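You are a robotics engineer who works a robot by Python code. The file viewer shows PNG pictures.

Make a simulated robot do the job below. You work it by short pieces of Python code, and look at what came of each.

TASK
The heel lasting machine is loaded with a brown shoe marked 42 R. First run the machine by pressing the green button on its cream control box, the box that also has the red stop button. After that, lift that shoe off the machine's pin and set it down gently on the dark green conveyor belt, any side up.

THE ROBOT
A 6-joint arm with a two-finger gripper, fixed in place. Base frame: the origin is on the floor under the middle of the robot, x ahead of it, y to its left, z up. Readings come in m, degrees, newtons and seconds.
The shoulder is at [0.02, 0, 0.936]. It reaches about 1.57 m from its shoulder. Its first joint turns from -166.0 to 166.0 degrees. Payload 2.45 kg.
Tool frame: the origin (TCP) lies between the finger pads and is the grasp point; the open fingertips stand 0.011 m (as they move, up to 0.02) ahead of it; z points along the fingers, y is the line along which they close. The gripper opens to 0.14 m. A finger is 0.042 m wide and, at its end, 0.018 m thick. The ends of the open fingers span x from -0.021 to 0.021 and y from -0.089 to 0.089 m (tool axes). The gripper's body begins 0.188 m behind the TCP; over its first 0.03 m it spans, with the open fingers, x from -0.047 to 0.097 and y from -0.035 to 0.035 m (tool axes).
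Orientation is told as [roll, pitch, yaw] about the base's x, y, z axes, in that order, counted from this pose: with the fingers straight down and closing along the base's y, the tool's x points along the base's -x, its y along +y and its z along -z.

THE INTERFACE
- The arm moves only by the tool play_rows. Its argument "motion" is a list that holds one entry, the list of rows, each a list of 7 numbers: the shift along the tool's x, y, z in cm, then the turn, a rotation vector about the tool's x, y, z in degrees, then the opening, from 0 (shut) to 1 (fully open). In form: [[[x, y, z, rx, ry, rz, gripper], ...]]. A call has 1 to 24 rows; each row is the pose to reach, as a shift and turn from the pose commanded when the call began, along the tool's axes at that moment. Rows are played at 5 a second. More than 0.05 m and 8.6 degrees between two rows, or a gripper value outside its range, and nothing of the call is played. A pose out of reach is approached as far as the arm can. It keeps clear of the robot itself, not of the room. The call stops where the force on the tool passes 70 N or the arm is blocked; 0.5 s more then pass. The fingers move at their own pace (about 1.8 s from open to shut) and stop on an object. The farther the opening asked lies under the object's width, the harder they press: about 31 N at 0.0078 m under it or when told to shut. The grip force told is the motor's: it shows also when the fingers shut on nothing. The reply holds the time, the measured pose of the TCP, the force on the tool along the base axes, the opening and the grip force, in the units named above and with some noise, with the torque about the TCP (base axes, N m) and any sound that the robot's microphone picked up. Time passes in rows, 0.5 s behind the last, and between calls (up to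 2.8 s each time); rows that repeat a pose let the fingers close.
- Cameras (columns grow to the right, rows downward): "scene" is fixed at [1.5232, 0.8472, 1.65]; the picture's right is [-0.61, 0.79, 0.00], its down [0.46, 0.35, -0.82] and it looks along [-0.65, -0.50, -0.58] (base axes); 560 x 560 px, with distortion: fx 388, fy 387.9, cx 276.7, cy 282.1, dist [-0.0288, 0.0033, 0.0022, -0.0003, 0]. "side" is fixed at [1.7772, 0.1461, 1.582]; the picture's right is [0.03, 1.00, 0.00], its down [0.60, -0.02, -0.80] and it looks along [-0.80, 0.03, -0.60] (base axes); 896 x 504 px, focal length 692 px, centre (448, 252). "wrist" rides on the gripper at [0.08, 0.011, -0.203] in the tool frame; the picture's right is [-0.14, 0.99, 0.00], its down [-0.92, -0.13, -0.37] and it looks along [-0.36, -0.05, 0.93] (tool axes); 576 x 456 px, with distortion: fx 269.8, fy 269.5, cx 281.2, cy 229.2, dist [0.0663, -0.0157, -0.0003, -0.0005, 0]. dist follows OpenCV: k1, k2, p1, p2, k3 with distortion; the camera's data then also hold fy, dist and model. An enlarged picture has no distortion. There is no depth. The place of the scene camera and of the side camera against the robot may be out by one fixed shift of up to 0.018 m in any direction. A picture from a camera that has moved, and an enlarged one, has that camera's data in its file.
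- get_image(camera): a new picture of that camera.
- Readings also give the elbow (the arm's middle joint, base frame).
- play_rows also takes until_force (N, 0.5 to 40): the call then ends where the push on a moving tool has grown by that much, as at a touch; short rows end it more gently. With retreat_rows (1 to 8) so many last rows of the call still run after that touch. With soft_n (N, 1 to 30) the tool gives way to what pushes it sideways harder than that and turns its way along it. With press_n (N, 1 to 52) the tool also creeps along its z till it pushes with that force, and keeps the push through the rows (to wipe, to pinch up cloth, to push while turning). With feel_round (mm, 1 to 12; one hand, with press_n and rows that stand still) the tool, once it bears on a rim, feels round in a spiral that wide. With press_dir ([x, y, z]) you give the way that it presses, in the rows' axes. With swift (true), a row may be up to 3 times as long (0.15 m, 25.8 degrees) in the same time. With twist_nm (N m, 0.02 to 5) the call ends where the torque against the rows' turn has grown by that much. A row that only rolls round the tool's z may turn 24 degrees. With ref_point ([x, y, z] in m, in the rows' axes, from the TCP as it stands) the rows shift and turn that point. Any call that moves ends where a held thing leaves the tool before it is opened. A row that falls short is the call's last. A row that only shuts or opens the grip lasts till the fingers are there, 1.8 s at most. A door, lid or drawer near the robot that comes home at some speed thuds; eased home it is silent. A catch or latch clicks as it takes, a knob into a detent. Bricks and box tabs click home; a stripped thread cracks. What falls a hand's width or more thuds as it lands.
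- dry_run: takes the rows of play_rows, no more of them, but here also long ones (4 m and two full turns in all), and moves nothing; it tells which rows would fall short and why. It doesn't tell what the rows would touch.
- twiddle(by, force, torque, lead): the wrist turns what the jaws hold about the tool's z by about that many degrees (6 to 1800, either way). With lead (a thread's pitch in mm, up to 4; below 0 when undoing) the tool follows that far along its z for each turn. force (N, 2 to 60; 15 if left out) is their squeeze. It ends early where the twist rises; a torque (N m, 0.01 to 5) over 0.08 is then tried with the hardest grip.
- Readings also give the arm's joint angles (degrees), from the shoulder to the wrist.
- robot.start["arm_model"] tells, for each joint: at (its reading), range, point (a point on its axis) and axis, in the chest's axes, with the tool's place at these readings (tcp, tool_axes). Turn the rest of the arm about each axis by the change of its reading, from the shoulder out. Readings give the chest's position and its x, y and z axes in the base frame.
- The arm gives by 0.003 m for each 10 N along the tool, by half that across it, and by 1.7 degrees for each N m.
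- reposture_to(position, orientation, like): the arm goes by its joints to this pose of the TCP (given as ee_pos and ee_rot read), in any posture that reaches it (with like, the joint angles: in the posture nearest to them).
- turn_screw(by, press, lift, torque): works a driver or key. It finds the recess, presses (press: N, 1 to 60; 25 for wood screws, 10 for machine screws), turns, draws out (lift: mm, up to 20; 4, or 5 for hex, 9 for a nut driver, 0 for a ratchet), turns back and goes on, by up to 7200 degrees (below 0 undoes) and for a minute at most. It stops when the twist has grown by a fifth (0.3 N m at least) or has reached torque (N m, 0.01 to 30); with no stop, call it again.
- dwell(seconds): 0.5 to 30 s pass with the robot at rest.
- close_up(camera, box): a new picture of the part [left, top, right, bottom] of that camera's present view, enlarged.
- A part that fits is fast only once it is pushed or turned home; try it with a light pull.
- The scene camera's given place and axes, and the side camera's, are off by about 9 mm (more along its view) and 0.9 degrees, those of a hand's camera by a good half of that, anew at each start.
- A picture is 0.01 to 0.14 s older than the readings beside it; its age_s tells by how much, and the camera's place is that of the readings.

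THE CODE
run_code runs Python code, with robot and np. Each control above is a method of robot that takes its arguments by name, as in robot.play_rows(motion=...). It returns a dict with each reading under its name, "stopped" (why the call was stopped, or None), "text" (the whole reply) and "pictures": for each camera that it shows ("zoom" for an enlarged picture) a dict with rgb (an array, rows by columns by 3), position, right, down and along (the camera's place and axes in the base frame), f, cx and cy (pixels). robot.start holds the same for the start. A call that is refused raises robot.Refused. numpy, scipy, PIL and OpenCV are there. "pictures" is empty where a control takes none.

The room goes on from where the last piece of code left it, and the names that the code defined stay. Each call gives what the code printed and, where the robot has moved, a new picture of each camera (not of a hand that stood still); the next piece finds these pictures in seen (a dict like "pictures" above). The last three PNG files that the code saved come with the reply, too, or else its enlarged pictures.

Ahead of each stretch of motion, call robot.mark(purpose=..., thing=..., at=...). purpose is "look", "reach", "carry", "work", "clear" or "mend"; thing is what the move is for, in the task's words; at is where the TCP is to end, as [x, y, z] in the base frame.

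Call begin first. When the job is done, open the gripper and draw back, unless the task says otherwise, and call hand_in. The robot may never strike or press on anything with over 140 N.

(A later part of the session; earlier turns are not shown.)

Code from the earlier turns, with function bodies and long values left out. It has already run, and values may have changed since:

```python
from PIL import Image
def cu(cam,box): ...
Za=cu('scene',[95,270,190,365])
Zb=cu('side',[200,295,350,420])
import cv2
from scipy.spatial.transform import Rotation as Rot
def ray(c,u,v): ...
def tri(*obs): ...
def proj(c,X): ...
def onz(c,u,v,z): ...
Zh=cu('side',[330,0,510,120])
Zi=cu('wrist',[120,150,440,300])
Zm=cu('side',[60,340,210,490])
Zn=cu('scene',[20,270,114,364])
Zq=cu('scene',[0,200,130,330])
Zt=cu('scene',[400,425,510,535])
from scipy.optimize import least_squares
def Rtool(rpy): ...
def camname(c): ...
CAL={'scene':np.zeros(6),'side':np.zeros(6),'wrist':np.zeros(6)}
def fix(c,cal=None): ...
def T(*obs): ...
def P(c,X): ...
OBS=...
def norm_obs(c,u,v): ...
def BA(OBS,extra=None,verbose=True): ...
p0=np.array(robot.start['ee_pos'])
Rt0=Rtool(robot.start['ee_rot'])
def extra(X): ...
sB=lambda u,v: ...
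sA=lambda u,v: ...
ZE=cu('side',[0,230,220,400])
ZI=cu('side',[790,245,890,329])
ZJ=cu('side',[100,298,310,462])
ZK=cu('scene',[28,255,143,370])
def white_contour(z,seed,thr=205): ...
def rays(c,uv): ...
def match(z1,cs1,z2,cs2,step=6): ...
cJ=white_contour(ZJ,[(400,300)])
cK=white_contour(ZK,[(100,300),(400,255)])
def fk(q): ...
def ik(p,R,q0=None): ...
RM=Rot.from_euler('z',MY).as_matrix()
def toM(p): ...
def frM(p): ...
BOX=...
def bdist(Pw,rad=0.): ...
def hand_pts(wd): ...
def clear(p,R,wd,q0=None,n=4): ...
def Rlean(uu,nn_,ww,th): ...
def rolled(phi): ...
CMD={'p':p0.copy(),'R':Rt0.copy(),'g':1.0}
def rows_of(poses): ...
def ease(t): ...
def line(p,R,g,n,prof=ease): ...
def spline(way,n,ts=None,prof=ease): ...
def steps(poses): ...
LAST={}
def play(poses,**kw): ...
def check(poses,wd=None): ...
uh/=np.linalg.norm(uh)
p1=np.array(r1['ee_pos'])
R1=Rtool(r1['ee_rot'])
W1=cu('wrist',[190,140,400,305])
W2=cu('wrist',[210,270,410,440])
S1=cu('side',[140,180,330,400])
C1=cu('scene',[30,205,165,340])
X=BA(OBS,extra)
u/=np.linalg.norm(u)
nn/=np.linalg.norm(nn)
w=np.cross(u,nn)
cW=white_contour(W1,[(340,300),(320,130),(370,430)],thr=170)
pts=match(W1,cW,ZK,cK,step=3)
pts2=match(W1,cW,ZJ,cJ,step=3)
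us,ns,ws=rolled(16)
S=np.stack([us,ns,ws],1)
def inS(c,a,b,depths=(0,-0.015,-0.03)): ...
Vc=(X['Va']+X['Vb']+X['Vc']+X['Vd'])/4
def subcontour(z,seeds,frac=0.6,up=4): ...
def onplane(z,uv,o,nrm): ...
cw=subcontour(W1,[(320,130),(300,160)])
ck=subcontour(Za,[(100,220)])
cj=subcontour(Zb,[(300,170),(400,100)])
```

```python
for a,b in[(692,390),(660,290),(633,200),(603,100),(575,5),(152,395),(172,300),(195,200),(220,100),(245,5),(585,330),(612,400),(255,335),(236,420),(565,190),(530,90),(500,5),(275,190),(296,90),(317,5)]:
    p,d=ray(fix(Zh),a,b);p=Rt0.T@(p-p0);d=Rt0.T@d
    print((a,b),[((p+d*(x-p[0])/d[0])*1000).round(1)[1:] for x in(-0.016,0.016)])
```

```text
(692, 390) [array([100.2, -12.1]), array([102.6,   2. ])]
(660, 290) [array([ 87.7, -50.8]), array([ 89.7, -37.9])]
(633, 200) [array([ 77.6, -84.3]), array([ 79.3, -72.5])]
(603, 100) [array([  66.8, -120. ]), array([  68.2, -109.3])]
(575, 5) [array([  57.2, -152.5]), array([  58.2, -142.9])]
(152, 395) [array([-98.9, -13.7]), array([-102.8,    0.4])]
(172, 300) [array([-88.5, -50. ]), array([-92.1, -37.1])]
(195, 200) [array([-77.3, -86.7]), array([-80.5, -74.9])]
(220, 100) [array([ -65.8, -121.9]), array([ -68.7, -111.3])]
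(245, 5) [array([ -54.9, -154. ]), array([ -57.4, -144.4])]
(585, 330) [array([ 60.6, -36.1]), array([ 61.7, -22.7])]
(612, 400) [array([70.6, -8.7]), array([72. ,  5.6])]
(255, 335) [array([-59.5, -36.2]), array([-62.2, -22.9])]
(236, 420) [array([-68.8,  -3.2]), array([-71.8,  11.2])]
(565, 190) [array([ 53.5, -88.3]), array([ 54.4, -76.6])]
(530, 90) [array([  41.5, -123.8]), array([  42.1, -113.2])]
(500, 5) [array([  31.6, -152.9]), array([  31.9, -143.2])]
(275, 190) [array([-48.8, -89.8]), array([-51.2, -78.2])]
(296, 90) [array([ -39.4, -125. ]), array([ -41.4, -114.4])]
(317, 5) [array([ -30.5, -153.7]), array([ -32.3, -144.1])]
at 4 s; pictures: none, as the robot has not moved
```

```python
for z,pp_,RR,uvs,zz in((W1,p1,R1,[(52,199),(437,146)],0.006),(Zi,p0,Rt0,[(94,223),(485,170)],-0.001)):
    o=[]
    for a,b in uvs:
        p,d=ray(fix(z),a,b);p=RR.T@(p-pp_);d=RR.T@d;o.append(p+d*(zz-p[2])/d[2])
    print(np.array(o)*1000)
def hand_pts(wd):
    p=[]
    for h in np.linspace(-0.016,0.165,30):
        out=0.1035-0.31*max(h,0.012)-(0.14-wd)/2*(0.18-h)/0.18
        for s in(1,-1):
            for x in np.linspace(-.021,.021,9):
                for y in(out,out-0.026): p.append((x,s*y,-h))
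    for h in(0.188,0.21,0.235):
        for x in(0.07,0.103):
            for y in(-0.006,0.01,0.027): p.append((x,y,-h))
    for h in np.linspace(0.17,0.3,8):
        for a in np.linspace(0,6.28,16): p.append((0.048*np.cos(a),0.042*np.sin(a),-h))
    return np.array(p)
print('cream plate pts',toM(T((C1,355,233),(S1,295,214))[0]),toM(T((C1,339,297),(S1,319,287))[0]),toM(T((C1,214,115),(S1,222,50))[0]))
BOX['plateF']=[(-.3,-.122),(-.2,.02),(.965,1.155)];BOX['ytabF']=[(-.3,-.12),(-.2,.047),(.965,1.0)]
us,ns,ws=rolled(20)
pg=X['Rheel']+0.062*us-0.022*ws-0.0005*ns;Rg=Rlean(*rolled(10),27)
yt=Rg[:,1];xt=Rg[:,0];zt=Rg[:,2]
print(pg,clear(pg,Rg,0.071),clear(pg-0.002*yt,Rg,0.084))
wg=rolled(10)[2]
mid=pg-0.034*us+0.055*wg
low=pg-0.022*us+0.012*wg
path=spline([(mid,Rg,0.09/0.14),(low,Rg,0.088/0.14),(pg-0.002*yt,Rg,0.084/0.14)],14)
check(path)
```

```text
[[ 17.542  -53.8351   6.    ]
 [ 18.1998  56.0902   6.    ]]
[[ 15.1431 -81.773   -1.    ]
 [ 15.7159  83.0553  -1.    ]]
cream plate pts [-0.2108 -0.0079  0.9733] [-0.1761  0.013   0.9394] [-0.125   0.0304  1.141 ]
[ 1.1004 -0.1459  0.9076] ([('V', 2), ('Vrod', 6), ('collar', 10), ('Vstem', 11)], array([  7.2197,  65.8967,   0.    ,  26.4188,  -1.6896, 109.674 ,
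        22.8444])) ([('V', 1), ('Vrod', 5), ('collar', 9), ('ytabF', 10)], array([  7.3066,  65.7084,  -0.    ,  26.7961,  -1.7221, 109.4826,
        22.7582]))
[ 1.062 -0.126  1.029] [('ytabF', 21), ('plateF', 29)] [  6.  58.  -0.  30.  -2. 113.  24.]
[ 1.062 -0.124  1.023] [('ytabF', 16), ('V', 28)] [  6.  58.   0.  31.  -2. 113.  24.]
[ 1.062 -0.122  1.014] [('ytabF', 9), ('V', 25)] [  6.  58.  -0.  33.  -2. 112.  24.]
[ 1.063 -0.121  1.003] [('ytabF', 8), ('V', 21)] [  6.  58.   0.  34.  -2. 110.  24.]
[ 1.064 -0.12   0.99 ] [('ytabF', 7), ('V', 16)] [  6.  58.   0.  35.  -1. 109.  24.]
[ 1.066 -0.119  0.976] [('ytabF', 7), ('V', 10)] [  6.  58.   0.  36.  -1. 108.  24.]
[ 1.068 -0.119  0.961] [('V', 3), ('ytabF', 7)] [  6.  59.   0.  36.  -1. 107.  24.]
[ 1.071 -0.12   0.946] [('V', -3), ('ytabF', 6)] [  6.  59.   0.  37.  -1. 106.  24.]
[ 1.074 -0.125  0.93 ] [('V', -4), ('ytabF', 8)] [  6.  60.   0.  37.  -1. 105.  24.]
[ 1.079 -0.132  0.919] [('V', -2), ('ytabF', 9)] [  7.  61.   0.  36.  -1. 105.  24.]
[ 1.085 -0.137  0.913] [('V', -1), ('Vstem', 9)] [  7.  62.  -0.  34.  -2. 106.  23.]
[ 1.092 -0.142  0.91 ] [('V', 0), ('Vstem', 8)] [  7.  64.  -0.  31.  -2. 107.  23.]
[ 1.097 -0.146  0.908] [('V', 1), ('Vrod', 7)] [  7.  65.  -0.  28.  -2. 109.  23.]
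[ 1.099 -0.148  0.908] [('V', 1), ('Vrod', 5)] [  7.  66.   0.  27.  -2. 109.  23.]
steps (np.float64(0.016752579022160013), np.float64(0.24091481575544865))
at 4 s; pictures: none, as the robot has not moved
```

```python
print(T((C1,339,297),(S1,319,287)),T((C1,214,115),(S1,222,50)),T((Zq,421,347),(ZE,530,222)),T((ZK,340,128),(ZE,530,222),(W1,22,168)))
fin=pg-0.002*yt
for dm,dl,sh in((0.05,0.042,0.003),(0.055,0.048,0.002),(0.045,0.035,0.004)):
    mid=pg-dm*us+0.06*wg-sh*yt
    low=pg-dl*us+0.010*wg-0.0015*yt
    path=spline([(mid,Rg,0.085/0.14),(low,Rg,0.085/0.14),(fin,Rg,0.085/0.14)],12)
    print(dm,dl);check(path)
```

```text
(array([ 0.9981, -0.2321,  0.9394]), array([0.0104, 0.0104])) (array([ 1.0504, -0.2189,  1.141 ]), array([0.0008, 0.0008])) (array([ 1.054 , -0.2051,  0.9762]), array([0.0009, 0.0009])) (array([ 1.0134, -0.2182,  0.9559]), array([0.0315, 0.0122, 0.0406]))
0.05 0.042
[ 1.061 -0.125  1.028] [('ytabF', 20), ('plateF', 30)] [  6.  58.  -0.  31.  -2. 113.  24.]
[ 1.059 -0.122  1.019] [('ytabF', 14), ('V', 31)] [  6.  57.  -0.  33.  -2. 111.  24.]
[ 1.056 -0.118  1.007] [('ytabF', 12), ('V', 30)] [  6.  57.   0.  36.  -2. 109.  24.]
[ 1.054 -0.115  0.99 ] [('ytabF', 13), ('V', 27)] [  6.  56.  -0.  39.  -1. 107.  24.]
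[ 1.053 -0.113  0.972] [('ytabF', 13), ('V', 22)] [  6.  56.   0.  41.  -1. 105.  24.]
[ 1.054 -0.114  0.951] [('ytabF', 13), ('V', 15)] [  6.  56.  -0.  43.  -1. 103.  24.]
[ 1.057 -0.119  0.927] [('V', 4), ('ytabF', 11)] [  6.  57.   0.  43.  -1. 102.  24.]
[ 1.062 -0.126  0.913] [('V', 1), ('ytabF', 10)] [  6.  58.  -0.  43.  -1. 101.  24.]
[ 1.072 -0.133  0.91 ] [('V', 2), ('ytabF', 8)] [  7.  60.  -0.  39.  -1. 103.  24.]
[ 1.085 -0.14   0.908] [('V', 2), ('ytabF', 8)] [  7.  62.   0.  34.  -2. 106.  23.]
[ 1.096 -0.146  0.908] [('V', 1), ('ytabF', 8)] [  7.  65.  -0.  29.  -2. 108.  23.]
[ 1.099 -0.148  0.908] [('V', 1), ('Vrod', 5)] [  7.  66.   0.  27.  -2. 109.  23.]
steps (np.float64(0.025304832534935855), np.float64(0.30638105519223946))
0.055 0.048
[ 1.061 -0.125  1.028] [('ytabF', 20), ('plateF', 30)] [  6.  58.   0.  31.  -2. 113.  24.]
[ 1.058 -0.121  1.019] [('ytabF', 14), ('V', 32)] [  6.  57.   0.  34.  -2. 111.  24.]
[ 1.054 -0.116  1.006] [('ytabF', 14), ('V', 31)] [  6.  56.   0.  37.  -2. 109.  24.]
[ 1.051 -0.112  0.989] [('ytabF', 15), ('V', 30)] [  6.  56.   0.  40.  -1. 106.  24.]
[ 1.049 -0.11   0.97 ] [('ytabF', 16), ('V', 25)] [  6.  55.  -0.  42.  -1. 104.  25.]
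[ 1.05  -0.111  0.948] [('ytabF', 16), ('V', 18)] [  6.  56.   0.  44.  -1. 102.  24.]
[ 1.053 -0.117  0.923] [('V', 7), ('ytabF', 14)] [  6.  57.  -0.  45.  -1. 101.  24.]
[ 1.058 -0.124  0.911] [('V', 3), ('ytabF', 10)] [  6.  58.  -0.  44.  -1. 100.  24.]
[ 1.07  -0.132  0.909] [('V', 3), ('ytabF', 8)] [  7.  59.   0.  40.  -1. 102.  24.]
[ 1.084 -0.14   0.908] [('V', 2), ('ytabF', 8)] [  7.  62.  -0.  35.  -2. 105.  23.]
[ 1.095 -0.146  0.908] [('V', 1), ('ytabF', 8)] [  7.  65.  -0.  29.  -2. 108.  23.]
[ 1.099 -0.148  0.908] [('V', 1), ('Vrod', 5)] [  7.  66.  -0.  27.  -2. 109.  23.]
steps (np.float64(0.02647969276554502), np.float64(0.3080791586191514))
0.045 0.035
[ 1.061 -0.125  1.028] [('ytabF', 20), ('plateF', 30)] [  6.  58.  -0.  31.  -2. 113.  24.]
[ 1.06  -0.123  1.02 ] [('ytabF', 14), ('V', 30)] [  6.  58.   0.  33.  -2. 112.  24.]
[ 1.058 -0.12   1.007] [('ytabF', 11), ('V', 28)] [  6.  57.   0.  35.  -2. 110.  24.]
[ 1.058 -0.117  0.992] [('ytabF', 11), ('V', 24)] [  6.  57.   0.  37.  -1. 108.  24.]
[ 1.057 -0.116  0.974] [('ytabF', 11), ('V', 19)] [  6.  57.   0.  39.  -1. 106.  24.]
[ 1.057 -0.117  0.955] [('ytabF', 11), ('V', 13)] [  6.  57.   0.  41.  -1. 104.  24.]
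[ 1.061 -0.121  0.932] [('V', 2), ('ytabF', 9)] [  6.  58.  -0.  42.  -1. 103.  24.]
[ 1.067 -0.127  0.915] [('V', 1), ('ytabF', 10)] [  7.  59.   0.  41.  -1. 102.  24.]
[ 1.075 -0.134  0.911] [('V', 1), ('ytabF', 9)] [  7.  60.  -0.  38.  -1. 104.  23.]
[ 1.087 -0.141  0.909] [('V', 1), ('ytabF', 8)] [  7.  63.  -0.  33.  -2. 106.  23.]
[ 1.096 -0.146  0.908] [('V', 1), ('ytabF', 8)] [  7.  65.   0.  29.  -2. 108.  23.]
[ 1.099 -0.148  0.908] [('V', 1), ('Vrod', 5)] [  7.  66.  -0.  27.  -2. 109.  23.]
steps (np.float64(0.023621807578002134), np.float64(0.30350676568079044))
at 4 s; pictures: none, as the robot has not moved
```

```python
mid=pg-0.05*us+0.06*wg-0.003*yt
low=pg-0.042*us+0.010*wg-0.002*yt
fin=pg-0.0015*yt
G=0.086/0.14
robot.mark(purpose='reach',thing='brown shoe 42 R',at=[float(a) for a in pg])
path=spline([(mid,Rg,G),(low,Rg,G),(fin,Rg,G)],20,prof=lambda t:0.5*t+0.5*ease(t))
r=play(path,until_force=4)
```

```text
time_s: 9.7
ee_pos: [1.06, -0.127, 0.9119]
ee_rot: [-10.5, 19.3, -32.1]
contact_force: [0.8, 1.9, 0.9]
moment: [0.01, -0.02, 0.01]
width: 0.0865
finger_force: 0.1
joint angles: [6.5, 57.7, 0.0, 43.5, -1.3, 100.6, 23.8]
elbow: [0.6355, -0.0705, 1.2705]
joints allow a turn about the tool's z of: [140.0, -190.0]
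chest position: [0.0009, -0.0002, 0.9364]
chest axes: [[1.0, -0.0004, -0.0002], [0.0004, 1.0, 0.0], [0.0002, 0.0, 1.0]]
stopped in row 16: the force on the tool changed by as much as was asked; the commanded pose now lies on the row's line, as far along as the tool got
err mm [-39.7007  20.228    4.0385] deg [-0.0654 -0.1586  0.0335]
at 10 s; pictures: scene, wrist, side
```

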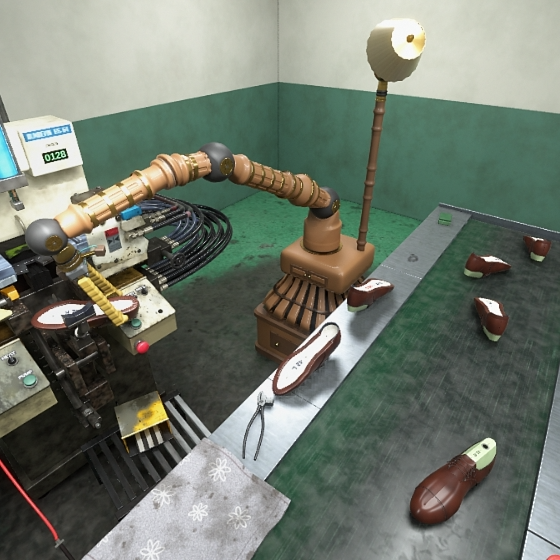

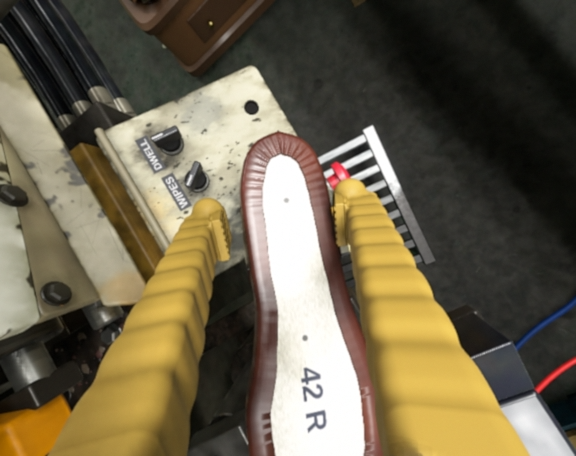

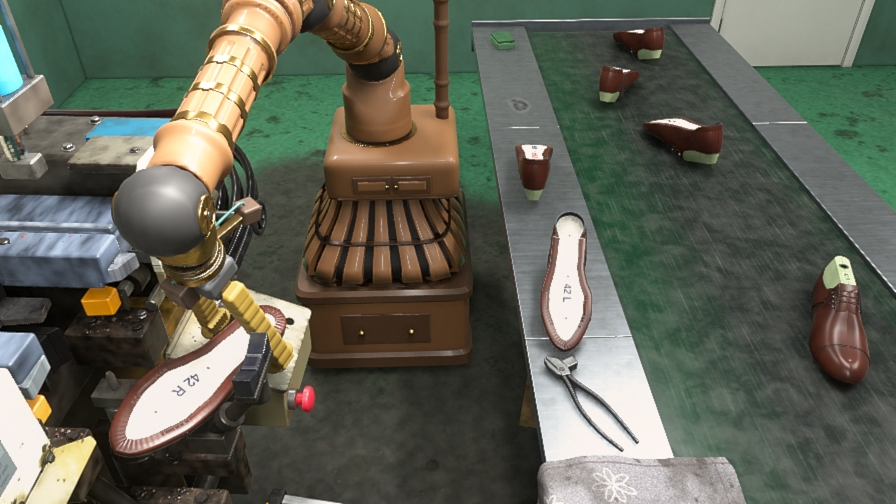

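```python
r2=LAST['r'];p2=np.array(r2['ee_pos']);R2=Rtool(r2['ee_rot'])
W3=cu('wrist',[190,120,390,290])
S2=cu('side',[170,270,320,410])
C2=cu('scene',[55,255,155,355])
```

```text
wrist [190, 120, 390, 290] (454, 576, 3) 725.9 264.8 290.9
side [170, 270, 320, 410] (504, 896, 3) 2492.5 1178.8 -64.8
scene [55, 255, 155, 355] (560, 560, 3) 2135.7 1231.4 154.3
at 10 s; pictures: 049_zoom.png, 050_zoom.png, 051_zoom.png
```

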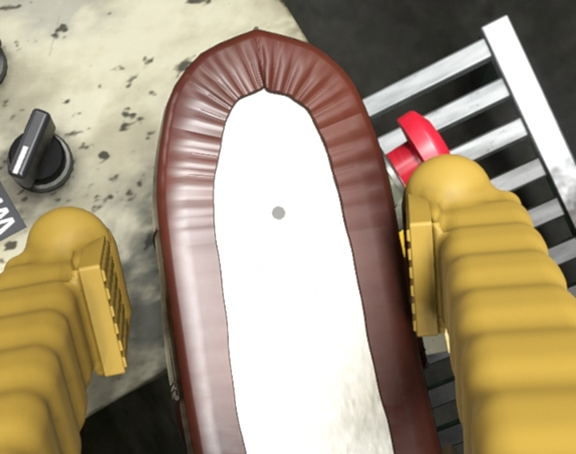

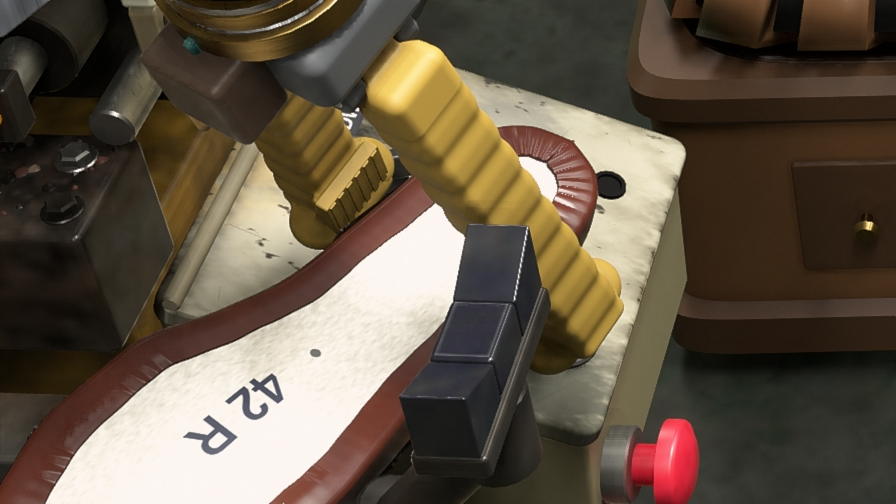

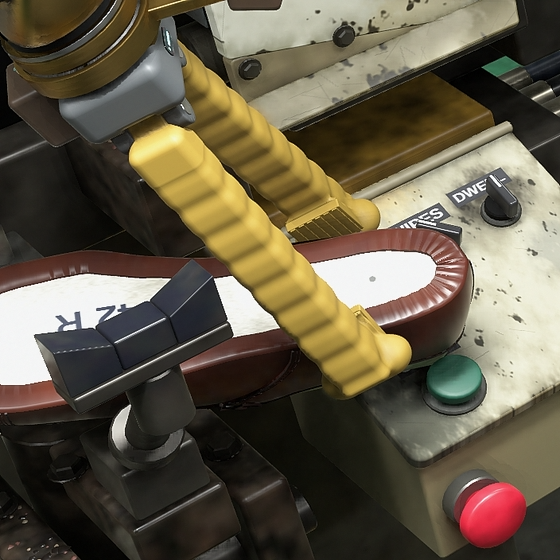

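```python
print('heel nail now',T((W3,278.5,213),(C2,372,279)),'mid',T((seen['wrist'],305,338),(S2,315.5,353)),X['Rheel'],X['Rmid'])
S=np.stack([us,ns,ws],1)
def edge(c,a,b,dep):
    p,d=ray(fix(c),a,b);ps=(p-X['Rheel'])@S;ds=d@S;t=(dep-ps[2])/ds[2];Pw=p+d*t
    return round((ps+ds*t)[0]*1000),round((Pw-pg)@yt*1000,1)
for a,b in[(395,220),(405,280),(417,340),(428,400),(442,450)]: print('+',edge(W3,a,b,-0.008),edge(W3,a,b,-0.018))
for a,b in[(158,220),(162,280),(169,340),(180,400),(187,450)]: print('-',edge(W3,a,b,-0.012),edge(W3,a,b,-0.025))
for a,b in[(352,300),(358,320),(365,340)]: print('+',edge(seen['wrist'],a,b,-0.008))
print('tcp now',(p2-X['Rheel'])@S,(p2-pg)@yt)
for sft in(0,0.002,0.004): print(sft,clear(pg+sft*yt,Rg,0.086)[0],clear(pg+sft*yt,Rg,0.071)[0])
```

```text
heel nail now (array([ 1.0476, -0.1087,  0.9214]), array([0., 0.])) mid (array([ 1.1349, -0.1533,  0.9345]), array([0.0006, 0.0006])) [ 1.0472 -0.1094  0.9203] [ 1.1348 -0.1534  0.9348]
+ (4, np.float64(38.2)) (2, np.float64(39.7))
+ (22, np.float64(38.7)) (21, np.float64(40.1))
+ (39, np.float64(39.7)) (39, np.float64(41.2))
+ (57, np.float64(40.4)) (58, np.float64(42.0))
+ (71, np.float64(42.4)) (73, np.float64(44.0))
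- (-4, np.float64(-29.9)) (-7, np.float64(-32.3))
- (13, np.float64(-30.6)) (12, np.float64(-33.1))
- (31, np.float64(-30.6)) (30, np.float64(-33.0))
- (48, np.float64(-29.4)) (48, np.float64(-31.8))
- (62, np.float64(-29.0)) (63, np.float64(-31.4))
+ (80, np.float64(44.5))
+ (95, np.float64(46.8))
+ (110, np.float64(49.7))
tcp now [ 0.0183 -0.0055 -0.0134] -0.0034205022312810886
0 [('V', -1), ('Vrod', 4), ('Vstem', 7), ('collar', 10)] [('V', 2), ('Vrod', 6), ('collar', 10), ('Vstem', 11)]
0.002 [('V', -2), ('Vrod', 4), ('Vstem', 5), ('collar', 11)] [('V', 1), ('Vrod', 6), ('collar', 9), ('Vstem', 9)]
0.004 [('V', -4), ('Vrod', 3), ('Vstem', 3), ('collar', 12)] [('V', -1), ('Vrod', 5), ('Vstem', 7), ('collar', 9)]
at 10 s; pictures: none, as the robot has not moved
```

```python
pg2=pg-0.002*us+0.005*yt
a=CMD['p']+0.005*us+0.0065*yt-0.002*wg
robot.mark(purpose='reach',thing='brown shoe 42 R',at=[float(a) for a in pg2])
path=spline([(a,Rg,0.087/0.14),(pg2,Rg,0.087/0.14)],10,prof=lambda t:0.5*t+0.5*ease(t))
r=play(path,until_force=4)
```

```text
time_s: 12.4
ee_pos: [1.1012, -0.1405, 0.9067]
ee_rot: [-10.4, 19.8, -32.1]
contact_force: [0.1, -0.1, 0.3]
moment: [-0.01, -0.01, 0.0]
width: 0.086
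finger_force: 0.0
joint angles: [7.0, 65.8, 0.0, 26.6, -1.3, 109.7, 23.1]
elbow: [0.6718, -0.0802, 1.1781]
joints allow a turn about the tool's z of: [150.0, -190.0]
chest position: [0.0009, -0.0002, 0.9364]
chest axes: [[1.0, -0.0004, -0.0002], [0.0004, 1.0, 0.0], [0.0002, 0.0, 1.0]]
err mm [0.1973 0.1947 0.2062] deg [ 0.2801  0.2148 -0.0002]
at 12 s; pictures: scene, wrist, side
```

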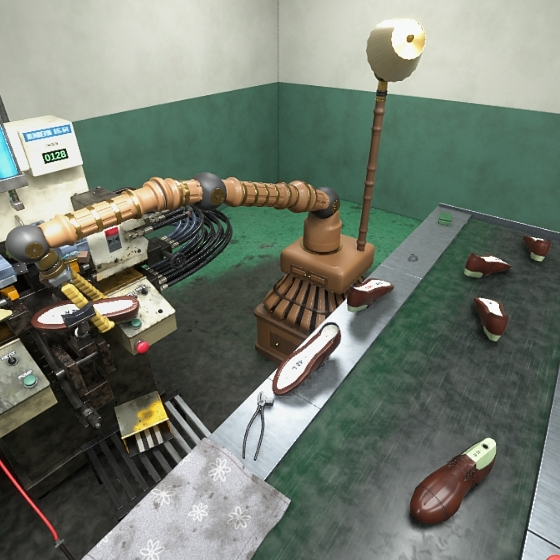

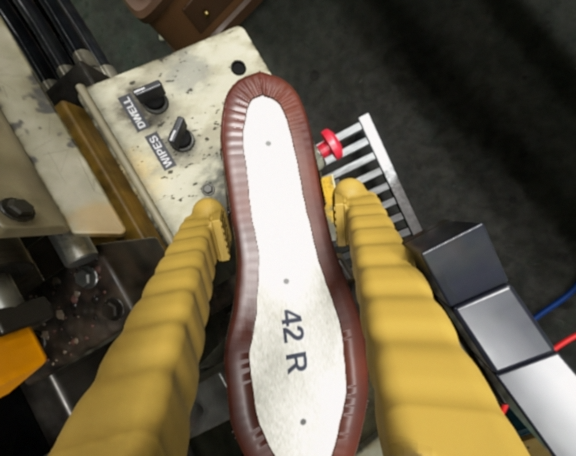

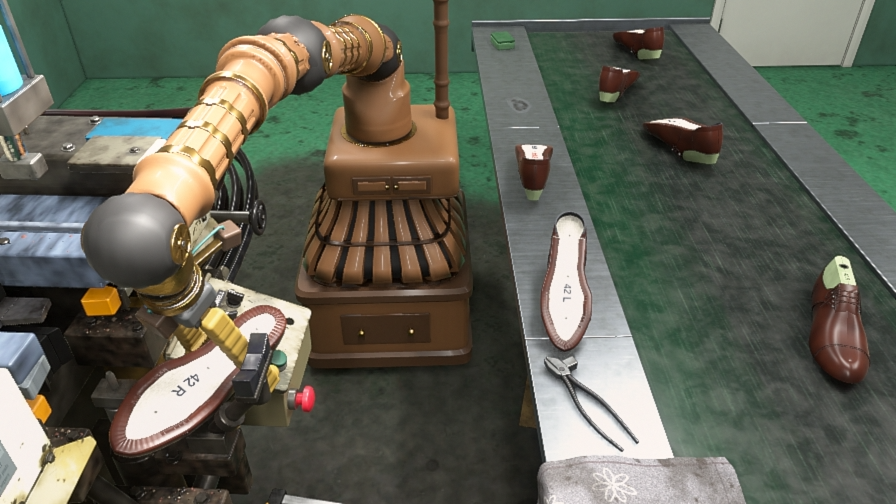

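```python
Wpre=seen['wrist']
r=play([(CMD['p'],CMD['R'],0.0)])
W4=cu('wrist',[170,60,410,456])
```

```text
time_s: 13.8
ee_pos: [1.1004, -0.1391, 0.9066]
ee_rot: [-10.7, 19.8, -32.0]
contact_force: [-2.5, 2.1, 0.4]
mean force: [-0.76, 0.95, 0.45]
moment: [-0.01, 0.0, 0.18]
width: 0.0799
finger_force: 29.8
joint angles: [6.9, 65.9, 0.0, 26.7, -1.7, 109.8, 23.0]
elbow: [0.6739, -0.0795, 1.1804]
joints allow a turn about the tool's z of: [150.0, -190.0]
chest position: [0.0009, -0.0002, 0.9364]
chest axes: [[1.0, -0.0004, -0.0002], [0.0004, 1.0, 0.0], [0.0002, 0.0, 1.0]]
err mm [-0.6027  1.5947  0.1062] deg [0.0405 0.3651 0.2006]
wrist [170, 60, 410, 456] (454, 576, 3) 318.7 277.7 195.4
at 14 s; pictures: scene, wrist, side, 055_zoom.png
```

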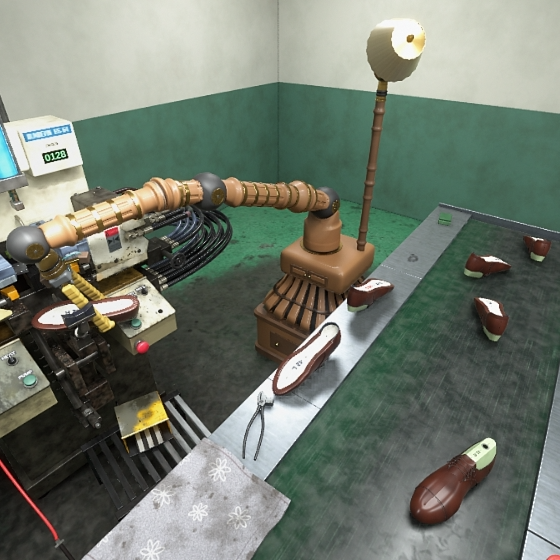

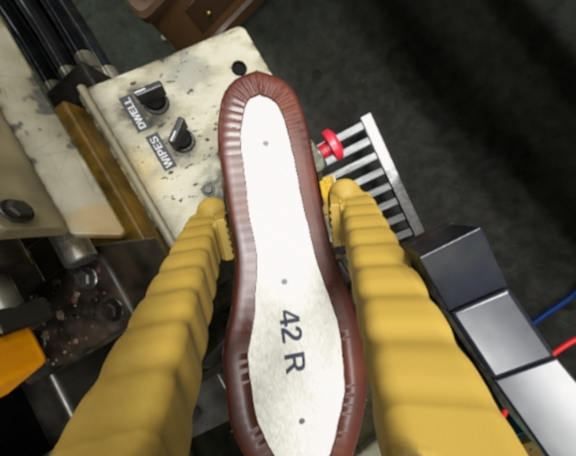

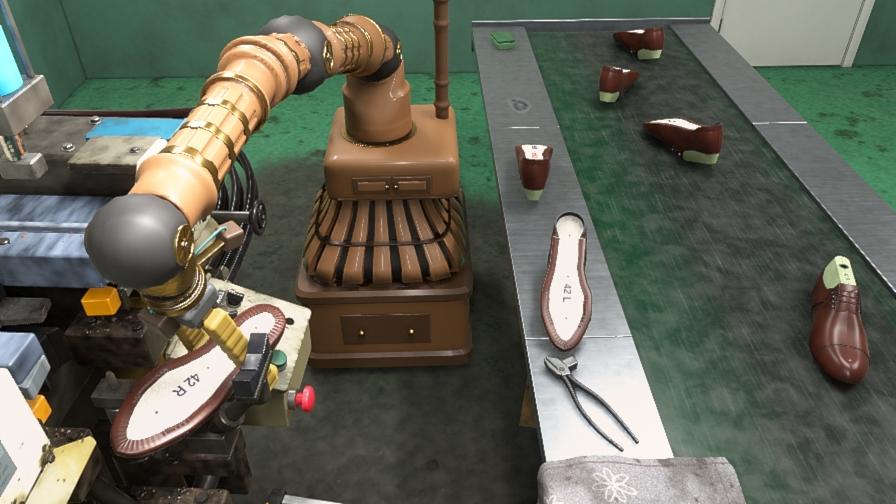

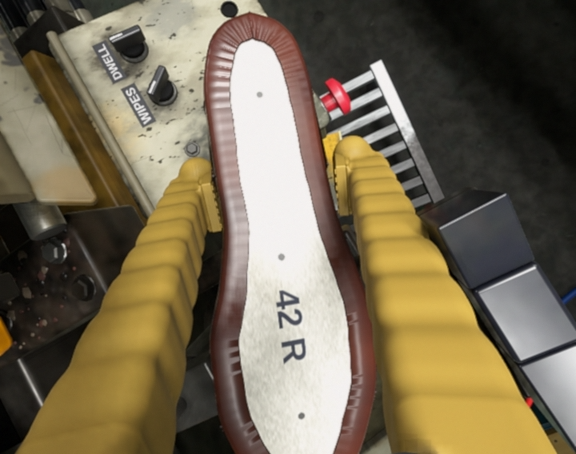

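```python
r3=LAST['r'];p3=np.array(r3['ee_pos']);R3=Rtool(r3['ee_rot'])
SEC=np.array([[-.051,-.008,.008,.06,.006],[-.036,-.028,.028,.088,.012],[0,-.036,.035,.088,.014],[.062,-.036,.038,.09,.015],[.1,-.038,.044,.075,.016],[.14,-.048,.05,.055,.02],[.19,-.042,.044,.04,.02],[.23,-.025,.025,.03,.012],[.25,-.004,.004,.02,.003]])
def shoe_pts():
    o=[]
    for s in np.linspace(-.051,.25,40):
        a,b,d,c=[np.interp(s,SEC[:,0],SEC[:,i]) for i in(1,2,3,4)]
        for f,k in((0,1),(.3,1),(.5,.93),(.7,.75),(.85,.55),(1,0)):
            lo=a*k-(1-k)*c if f<1 else -c;hi=b*k+(1-k)*c if f<1 else c
            for n_ in np.linspace(lo,hi,5): o.append((s,n_,-f*d+(0.004 if f==0 else 0)))
    return np.array(o)
SP=shoe_pts()
HS={'o':R3.T@(X['Rheel']-p3),'R':R3.T@S}
def shoe_world(p,R): return (SP@HS['R'].T+HS['o'])@R.T+p
BN=np.array([np.sin(np.radians(20))*RM[0,1],np.sin(np.radians(20))*RM[1,1],np.cos(np.radians(20))])
def check2(poses,wd=0.08,q=None):
    q=LAST['r']['joint angles'] if q is None else q
    for p,R,g in poses:
        c,q=clear(p,R,wd,q,n=2);Wp=shoe_world(p,R);o=bdist(Wp)
        o['button']=np.linalg.norm(Wp-X['green'],axis=1).min()-0.014
        k=Wp[:,0]<1.065;o['panel']=((Wp[k]-X['blank'])@BN).min() if k.any() else 1
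        print(p.round(3),c,[(k,round(float(v)*1000)) for k,v in sorted(o.items(),key=lambda a:a[1])[:3]],q.round(0)[[1,3,5,6]])
    print('steps',steps(poses))
BOX['blk']=[(-.016,.016),(-.025,.025),(.925,.9424)];BOX['post']=[(-.013,.013),(-.013,.013),(.7,.93)];BOX['pin']=[(-.006,.006),(-.006,.006),(.93,.970)]
nh=np.cross([0,0,1],uh);ez=np.array([0,0,1.])
def rv(ax,deg): return Rot.from_rotvec(np.array(ax,float)*np.radians(deg)).as_matrix()
P_=CMD['p'].copy();R_=CMD['R'].copy()
A=(P_+0.02*ez+0.001*nh-0.008*uh,rv(uh,2)@rv(nh,-2)@R_,0.0)
B=(P_+0.055*ez-0.04*uh+0.002*nh,rv(uh,6)@rv(nh,-8)@R_,0.0)
C=(P_+0.13*ez-0.07*uh+0.004*nh,rv(uh,10)@rv(nh,-14)@R_,0.0)
check2([(P_,R_,0)]+spline([A,B,C],12))
```

```text
[ 1.101 -0.141  0.906] [('V', -4), ('Vstem', 4)] [('button', -6), ('collar', -4), ('panel', -3)] [ 66.  27. 110.  23.]
[ 1.1   -0.14   0.909] [('V', -3), ('Vstem', 4)] [('button', -6), ('collar', -2), ('panel', 0)] [ 65.  28. 109.  23.]
[ 1.098 -0.139  0.917] [('V', -2), ('Vstem', 5)] [('button', -2), ('collar', -2), ('blk', 1)] [ 64.  30. 107.  23.]
[ 1.094 -0.136  0.927] [('V', -1), ('Vstem', 8)] [('button', 4), ('collar', 4), ('blk', 6)] [ 61.  34. 104.  23.]
[ 1.086 -0.131  0.938] [('V', 0), ('ytabF', 9)] [('button', 9), ('Vrod', 10), ('collar', 12)] [ 58.  40. 100.  23.]
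[ 1.076 -0.126  0.949] [('V', 3), ('ytabF', 7)] [('button', 16), ('Vrod', 17), ('collar', 25)] [54. 46. 94. 23.]
[ 1.066 -0.12   0.962] [('ytabF', 9), ('V', 18)] [('V', 24), ('button', 27), ('Vrod', 29)] [51. 51. 90. 23.]
[ 1.059 -0.116  0.978] [('ytabF', 13), ('V', 29)] [('V', 24), ('ytabF', 32), ('tabF', 39)] [48. 54. 88. 23.]
[ 1.052 -0.112  0.994] [('ytabF', 17), ('V', 38)] [('V', 28), ('ytabF', 30), ('tabF', 35)] [46. 57. 86. 23.]
[ 1.047 -0.109  1.01 ] [('ytabF', 22), ('V', 46)] [('tabF', 32), ('ytabF', 32), ('V', 34)] [45. 58. 85. 23.]
[ 1.044 -0.106  1.024] [('ytabF', 27), ('plateF', 48)] [('tabF', 32), ('ytabF', 36), ('V', 41)] [43. 59. 84. 24.]
[ 1.042 -0.105  1.033] [('ytabF', 31), ('plateF', 49)] [('tabF', 32), ('ytabF', 39), ('V', 47)] [43. 59. 84. 24.]
[ 1.041 -0.105  1.036] [('ytabF', 33), ('plateF', 50)] [('tabF', 32), ('ytabF', 41), ('plateF', 49)] [42. 59. 84. 24.]
steps (np.float64(0.018200347794301037), np.float64(2.5776808523174024))
at 14 s; pictures: none, as the robot has not moved
```

```python
robot.mark(purpose='carry',thing='brown shoe 42 R, back onto the machine pin',at=[1.178,-0.2,1.01])
r=play(spline([A,B,C],18))
```

```text
time_s: 17.8
ee_pos: [1.0402, -0.1036, 1.0355]
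ee_rot: [0.5, 6.7, -30.9]
contact_force: [-0.1, -0.1, -8.7]
moment: [0.16, 0.14, 0.01]
width: 0.0799
finger_force: 29.1
joint angles: [6.7, 42.7, 0.0, 58.9, 3.1, 84.4, 23.7]
elbow: [0.5281, -0.0599, 1.4212]
joints allow a turn about the tool's z of: [140.0, -190.0]
chest position: [0.0009, -0.0002, 0.9364]
chest axes: [[1.0, -0.0004, -0.0002], [0.0004, 1.0, 0.0], [0.0002, 0.0, 1.0]]
err mm [-0.6933  0.9996 -0.9938] deg [ 0.216   0.5086 -0.0038]
at 18 s; pictures: scene, wrist, side
```

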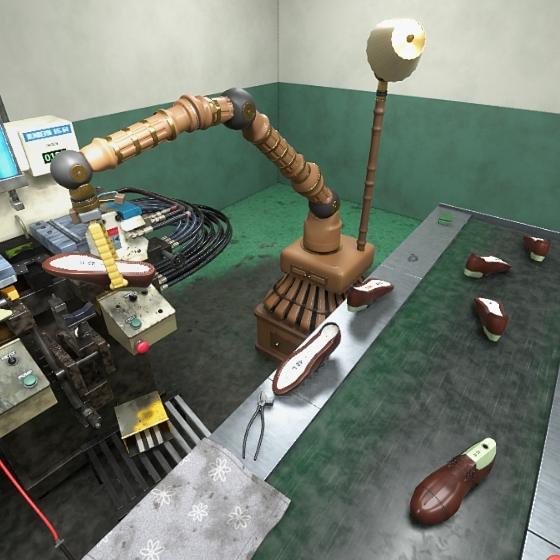

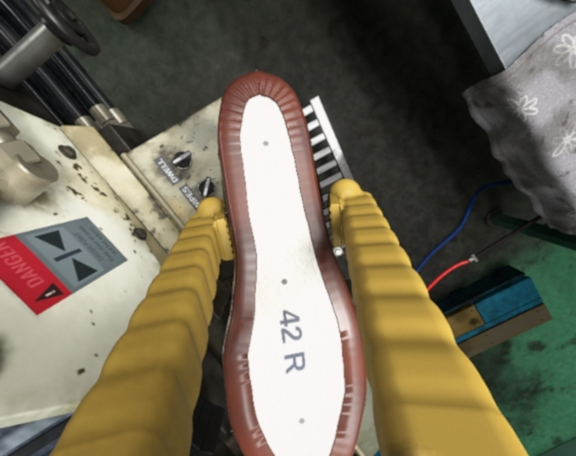

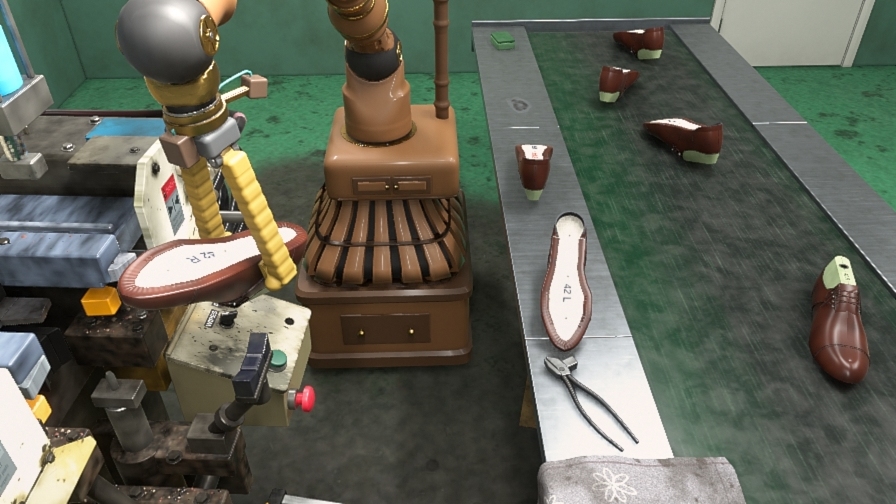

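```python
r4=LAST['r'];p4=np.array(r4['ee_pos']);R4=Rtool(r4['ee_rot']);W5f=seen['wrist']
S3=cu('side',[110,205,320,325])
C3=cu('scene',[38,215,162,339])
S4=cu('side',[80,320,300,480])
```

```text
side [110, 205, 320, 325] (504, 896, 3) 2907.9 1426.6 197.4
scene [38, 215, 162, 339] (560, 560, 3) 1716.2 1068.4 304.6
side [80, 320, 300, 480] (504, 896, 3) 2180.9 1260.7 -214.2
at 18 s; pictures: 059_zoom.png, 060_zoom.png, 061_zoom.png
```

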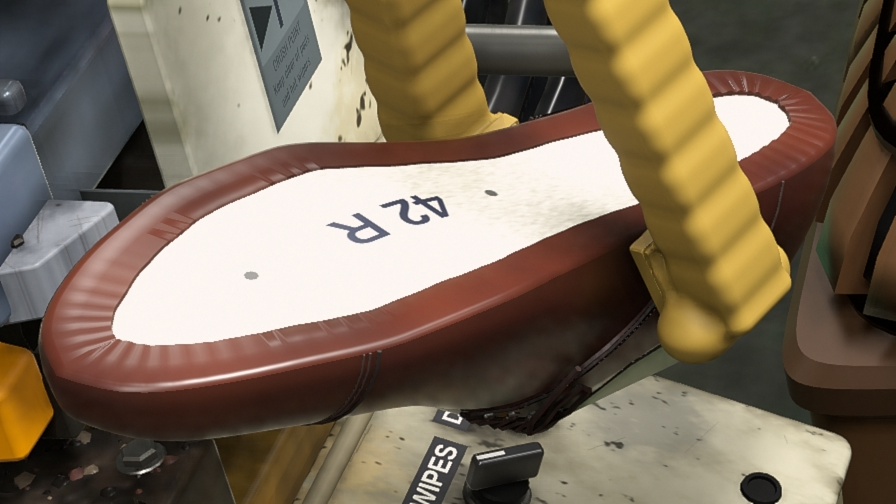

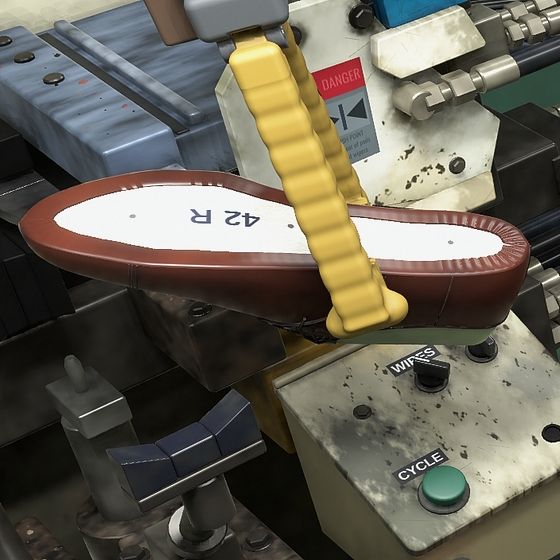

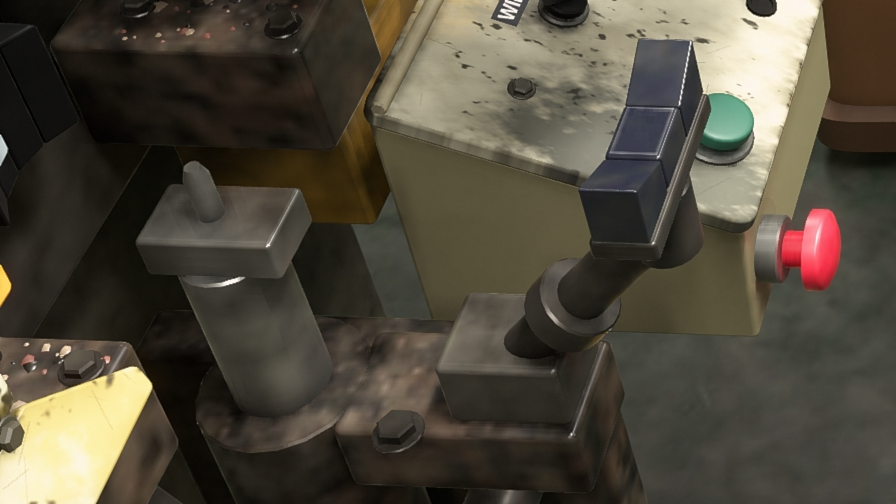

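```python
C4=cu('scene',[90,268,184,362])
C5=cu('scene',[25,275,119,369])
W5=cu('wrist',[180,60,400,300])
```

```text
scene [90, 268, 184, 362] (560, 560, 3) 2286.3 1107.1 86.0
scene [25, 275, 119, 369] (560, 560, 3) 2256.5 1480.7 47.4
wrist [180, 60, 400, 300] (454, 576, 3) 519.2 271.3 318.4
at 18 s; pictures: 062_zoom.png, 063_zoom.png, 064_zoom.png
```

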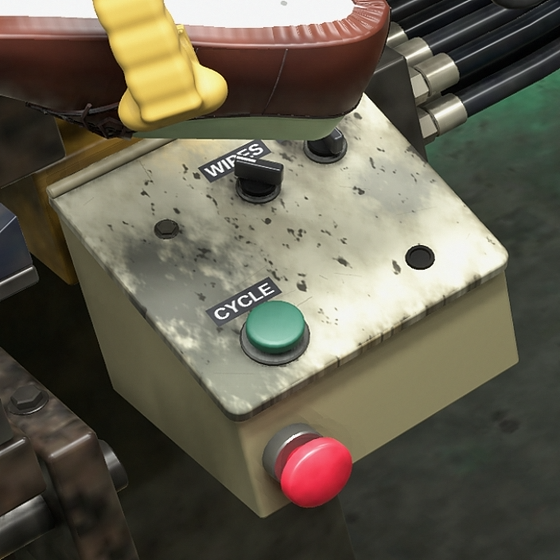

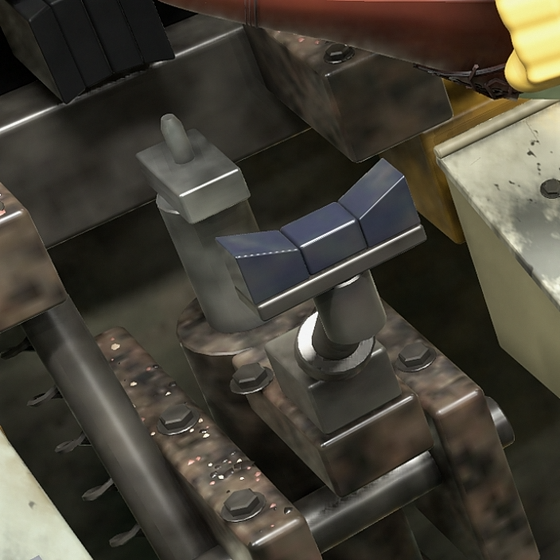

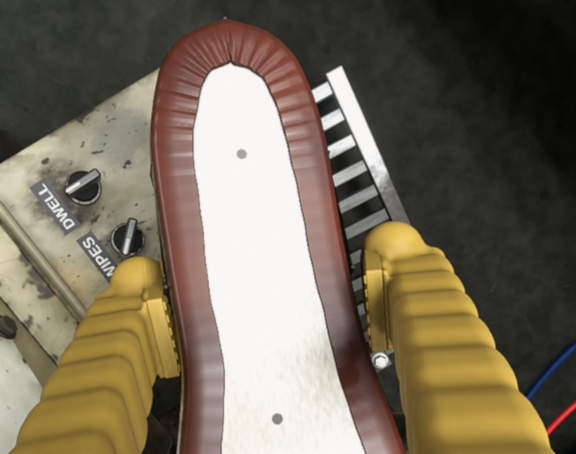

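```python
OBS['h4']=[(C3,450.5,242),(W5,241.5,154)]
OBS['m4']=[(S3,491,193),(C3,290.5,226),(W5,277,419)]
OBS['t4']=[(S3,251,275.5),(C3,132.5,216),(W5f,301.7,420.5)]
OBS['h2']=[(W3,278.5,213),(C2,372,279)]
OBS['pbolt']=[(S4,521,86),(C4,166,227),(W1,188.5,227)]
OBS['green'][0]=(C4,276,324)
OBS['blk3']=[(S4,277,250),(C5,183,196)]
OBS['blk4']=[(S4,302,190),(C5,240,169)]
X=BA(OBS,extra,verbose=False)
for k in CAL: print(k,CAL[k][:3]*1000,np.degrees(CAL[k][3:]))
for k in('h4','m4','t4','pintip','blk1','blk2','blk3','blk4','green','pbolt','blank','Rheel','Rmid','Rtoe'): print(k,X[k],T(*OBS[k])[1]*1000)
for a,b in(('h4','Rheel'),('m4','Rmid'),('t4','Rtoe')): print(R4.T@(X[a]-p4)*1000,R3.T@(X[b]-p3)*1000)
print(np.linalg.norm(X['h4']-X['t4']),np.linalg.norm(X['Rheel']-X['Rtoe']))
PIN=np.array([*X['pintip'][:2],0.0]);Vc=(X['Va']+X['Vb']+X['Vc']+X['Vd'])/4
print([toM(X[k]) for k in('blk1','blk2','blk3','blk4')],toM(Vc))
print('panel slope',np.degrees(np.arctan2(X['pbolt'][2]-X['blank'][2],toM(X['blank'])[1]-toM(X['pbolt'])[1])))
```

```text
scene [  6.0588 -13.9313  -2.0529] [0.6053 0.4531 0.4073]
side [ -1.5591 -13.097  -12.419 ] [ 0.1976 -0.267   0.2046]
wrist [1.0261 1.9805 5.6757] [-0.3578 -0.1713 -0.1404]
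h4 [ 0.9847 -0.0737  1.0384] [0.0184 0.0184]
m4 [ 1.0648 -0.1204  1.0737] [0.1377 0.0383 0.1662]
t4 [ 1.1382 -0.1645  1.1012] [0.2617 0.119  0.2854]
pintip [ 1.1729 -0.2595  0.9706] [0.1003 0.1302 0.0902]
blk1 [ 1.1862 -0.2847  0.9429] [0.3461 0.1866 0.2653]
blk2 [ 1.1559 -0.2817  0.9432] [0.2271 0.4942 0.4067]
blk3 [ 1.1904 -0.2287  0.9419] [1.2385 1.2385]
blk4 [ 1.16   -0.2284  0.9424] [0.3029 0.3029]
green [ 1.0219 -0.097   0.8374] [0.6296 0.9903 0.4303]
pbolt [ 1.0216 -0.1898  0.8624] [0.2597 0.1102 0.1911]
blank [ 0.9275 -0.0939  0.8261] [0.4429 0.6114 0.5022]
Rheel [ 1.0473 -0.1098  0.9209] [0.0139 0.026  0.0684 0.058 ]
Rmid [ 1.1351 -0.1538  0.9357] [0.0936 0.0936]
Rtoe [ 1.214  -0.1959  0.9444] [0.1877 0.148  0.0902]
[62.9203 -2.8661  4.417 ] [61.8639 -1.9434  7.5347]
[-25.074   -1.4324 -41.4405] [-25.1187  -1.6029 -40.3434]
[-106.887    -1.2704  -78.7695] [-106.1359   -2.7075  -79.2882]
0.18909536961511184 0.18911029939014518
[array([ 0.0153, -0.024 ,  0.9429]), array([-0.0151, -0.0235,  0.9432]), array([0.015 , 0.0322, 0.9419]), array([-0.0154,  0.03  ,  0.9424])] [-0.0006  0.184   1.0081]
panel slope 22.37909851361581
at 18 s; pictures: none, as the robot has not moved
```

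```python
h41=T((Zt,428,110),(ZI,584,128))[0];b41=T((Zt,470,78),(ZI,567,68))[0];f41=T((Zt,358,169),(ZI,611,235))[0]
e1=(f41-b41)/np.linalg.norm(f41-b41);e2=np.cross([0,0,1],e1);e2/=np.linalg.norm(e2);e3=np.cross(e1,e2)
print('slope',np.degrees(np.arcsin(e1[2])))
for z,uv in((ZI,[(567,68),(545,68),(530,78),(548,160),(566,227),(590,76),(614,92),(636,165),(656,242),(584,128),(552,124),(616,132)]),(Zt,[(470,78),(455,70),(437,68),(385,108),(334,150),(479,90),(481,104),(430,146),(381,188),(428,110)])):
    print((((onplane(z,np.array(uv,float),h41,e3)-h41)@np.stack([e1,e2],1))*1000).round(1).tolist())
im=Image.fromarray(C4['rgb']).crop((110,80,380,170)).resize((1080,360),Image.BICUBIC);im2=Image.fromarray(S3['rgb']).crop((520,310,790,440)).resize((1080,520),Image.BICUBIC)
o=Image.new('RGB',(1080,880));o.paste(im,(0,0));o.paste(im2,(0,360));o.save('cone.png')
```

```text
slope 3.3822991302622167
[[-35.2, -0.3], [-32.8, -7.1], [-24.8, -12.6], [24.3, -13.3], [62.1, -12.9], [-32.6, 6.3], [-24.9, 12.3], [18.1, 12.9], [61.5, 12.5], [0.9, 0.1], [1.9, -9.3], [0.0, 9.6]]
[[-36.9, 0.4], [-34.6, -6.5], [-27.5, -12.1], [17.4, -12.7], [60.9, -12.3], [-34.3, 6.8], [-27.5, 12.0], [17.3, 11.8], [59.2, 12.2], [-0.7, -0.4]]
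at 18 s; pictures: cone.png
```

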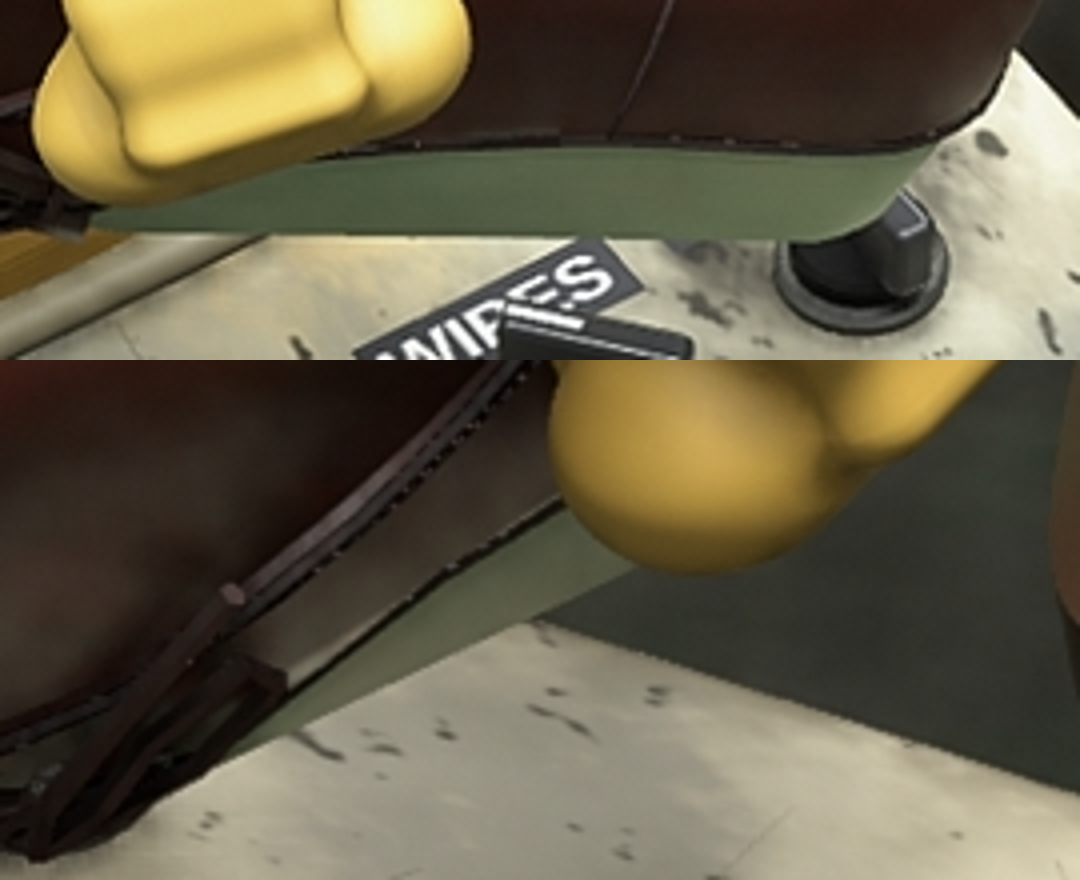

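```python
cr=lambda z,x0,y0,s:(lambda a,b:(z,x0+(a+.5)/s-.5,y0+(b+.5)/s-.5))
c4=cr(C4,110,80,4);s3=cr(S3,520,310,4)
CONE={'edge':[(c4(150,232),p4,R4,1),(c4(400,236),p4,R4,1),(c4(600,238),p4,R4,1),(c4(780,240),p4,R4,1),(s3(260,385),p4,R4,1),(s3(540,258),p4,R4,1),(s3(635,212),p4,R4,1)],
'vert':[(c4(815,239),p4,R4,(-0.0267,0.0125)),(c4(872,220),p4,R4,(-0.0345,0.0068))]}
hT=R4.T@(X['h4']-p4);tT=R4.T@(X['t4']-p4)
def shoe_frame(x,hT,tT):
    uu=(tT-hT)/np.linalg.norm(tT-hT);n0=np.array([0,1.,0]);n0-=uu*(n0@uu);n0/=np.linalg.norm(n0);w0=np.cross(uu,n0)
    F=np.stack([uu,n0,w0],1)@Rot.from_euler('XYZ',[-x[0],x[1],x[2]]).as_matrix()
    return hT+F@np.array([x[3],x[5],-x[4]]),F
def fitcone(hT,tT,CONE):
    def res(x):
        o,F=shoe_frame(x,hT,tT);r=[]
        for (z,a,b),p,R,sd in CONE['edge']:
            c,d=ray(fix(z),a,b);c=R.T@(c-p);d=R.T@d;m=np.cross(d,F[:,0]);m/=np.linalg.norm(m);r.append((o+sd*0.0129*F[:,1]-c)@m/0.0004)
        for (z,a,b),p,R,v in CONE['vert']:
            c,d=ray(fix(z),a,b);c=R.T@(c-p);d=R.T@d;r+=list(np.cross(o+F@np.array([*v,0])-c,d)/0.001)
        return np.r_[r,x[2]/np.radians(1),x[5]/0.001,x[1]/np.radians(5),(x[0]-np.radians(10))/np.radians(5)]
    s=least_squares(res,[0.17,0,0,0.002,0.09,0],x_scale=[.01,.01,.01,.001,.001,.001])
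    sd=np.sqrt(np.diag(np.linalg.inv(s.jac.T@s.jac)))
    print('roll,pitch,yaw',np.degrees(s.x[:3]),'+-',np.degrees(sd[:3]),'du,depth,dn',s.x[3:]*1000,'+-',sd[3:]*1000,'res',s.fun.round(1))
    return s.x,*shoe_frame(s.x,hT,tT)
xs,HO,HF=fitcone(hT,tT,CONE);print(HO*1000,HF)
```

```text
roll,pitch,yaw [10.4171  2.988  -0.0069] +- [1.8346 1.0232 0.9685] du,depth,dn [ 4.0821 82.7946 -0.0676] +- [1.6608 2.0972 0.9907] res [ 0.4  0.3 -0.2 -0.6 -0.6  0.3  0.1  0.1  0.   0.1 -1.  -0.1 -0.4 -0.
 -0.1  0.6  0.1]
[ 27.1593 -17.923   77.6704] [[-0.9194 -0.0722  0.3867]
 [-0.0011  0.9835  0.181 ]
 [-0.3933  0.166  -0.9043]]
at 18 s; pictures: none, as the robot has not moved
```

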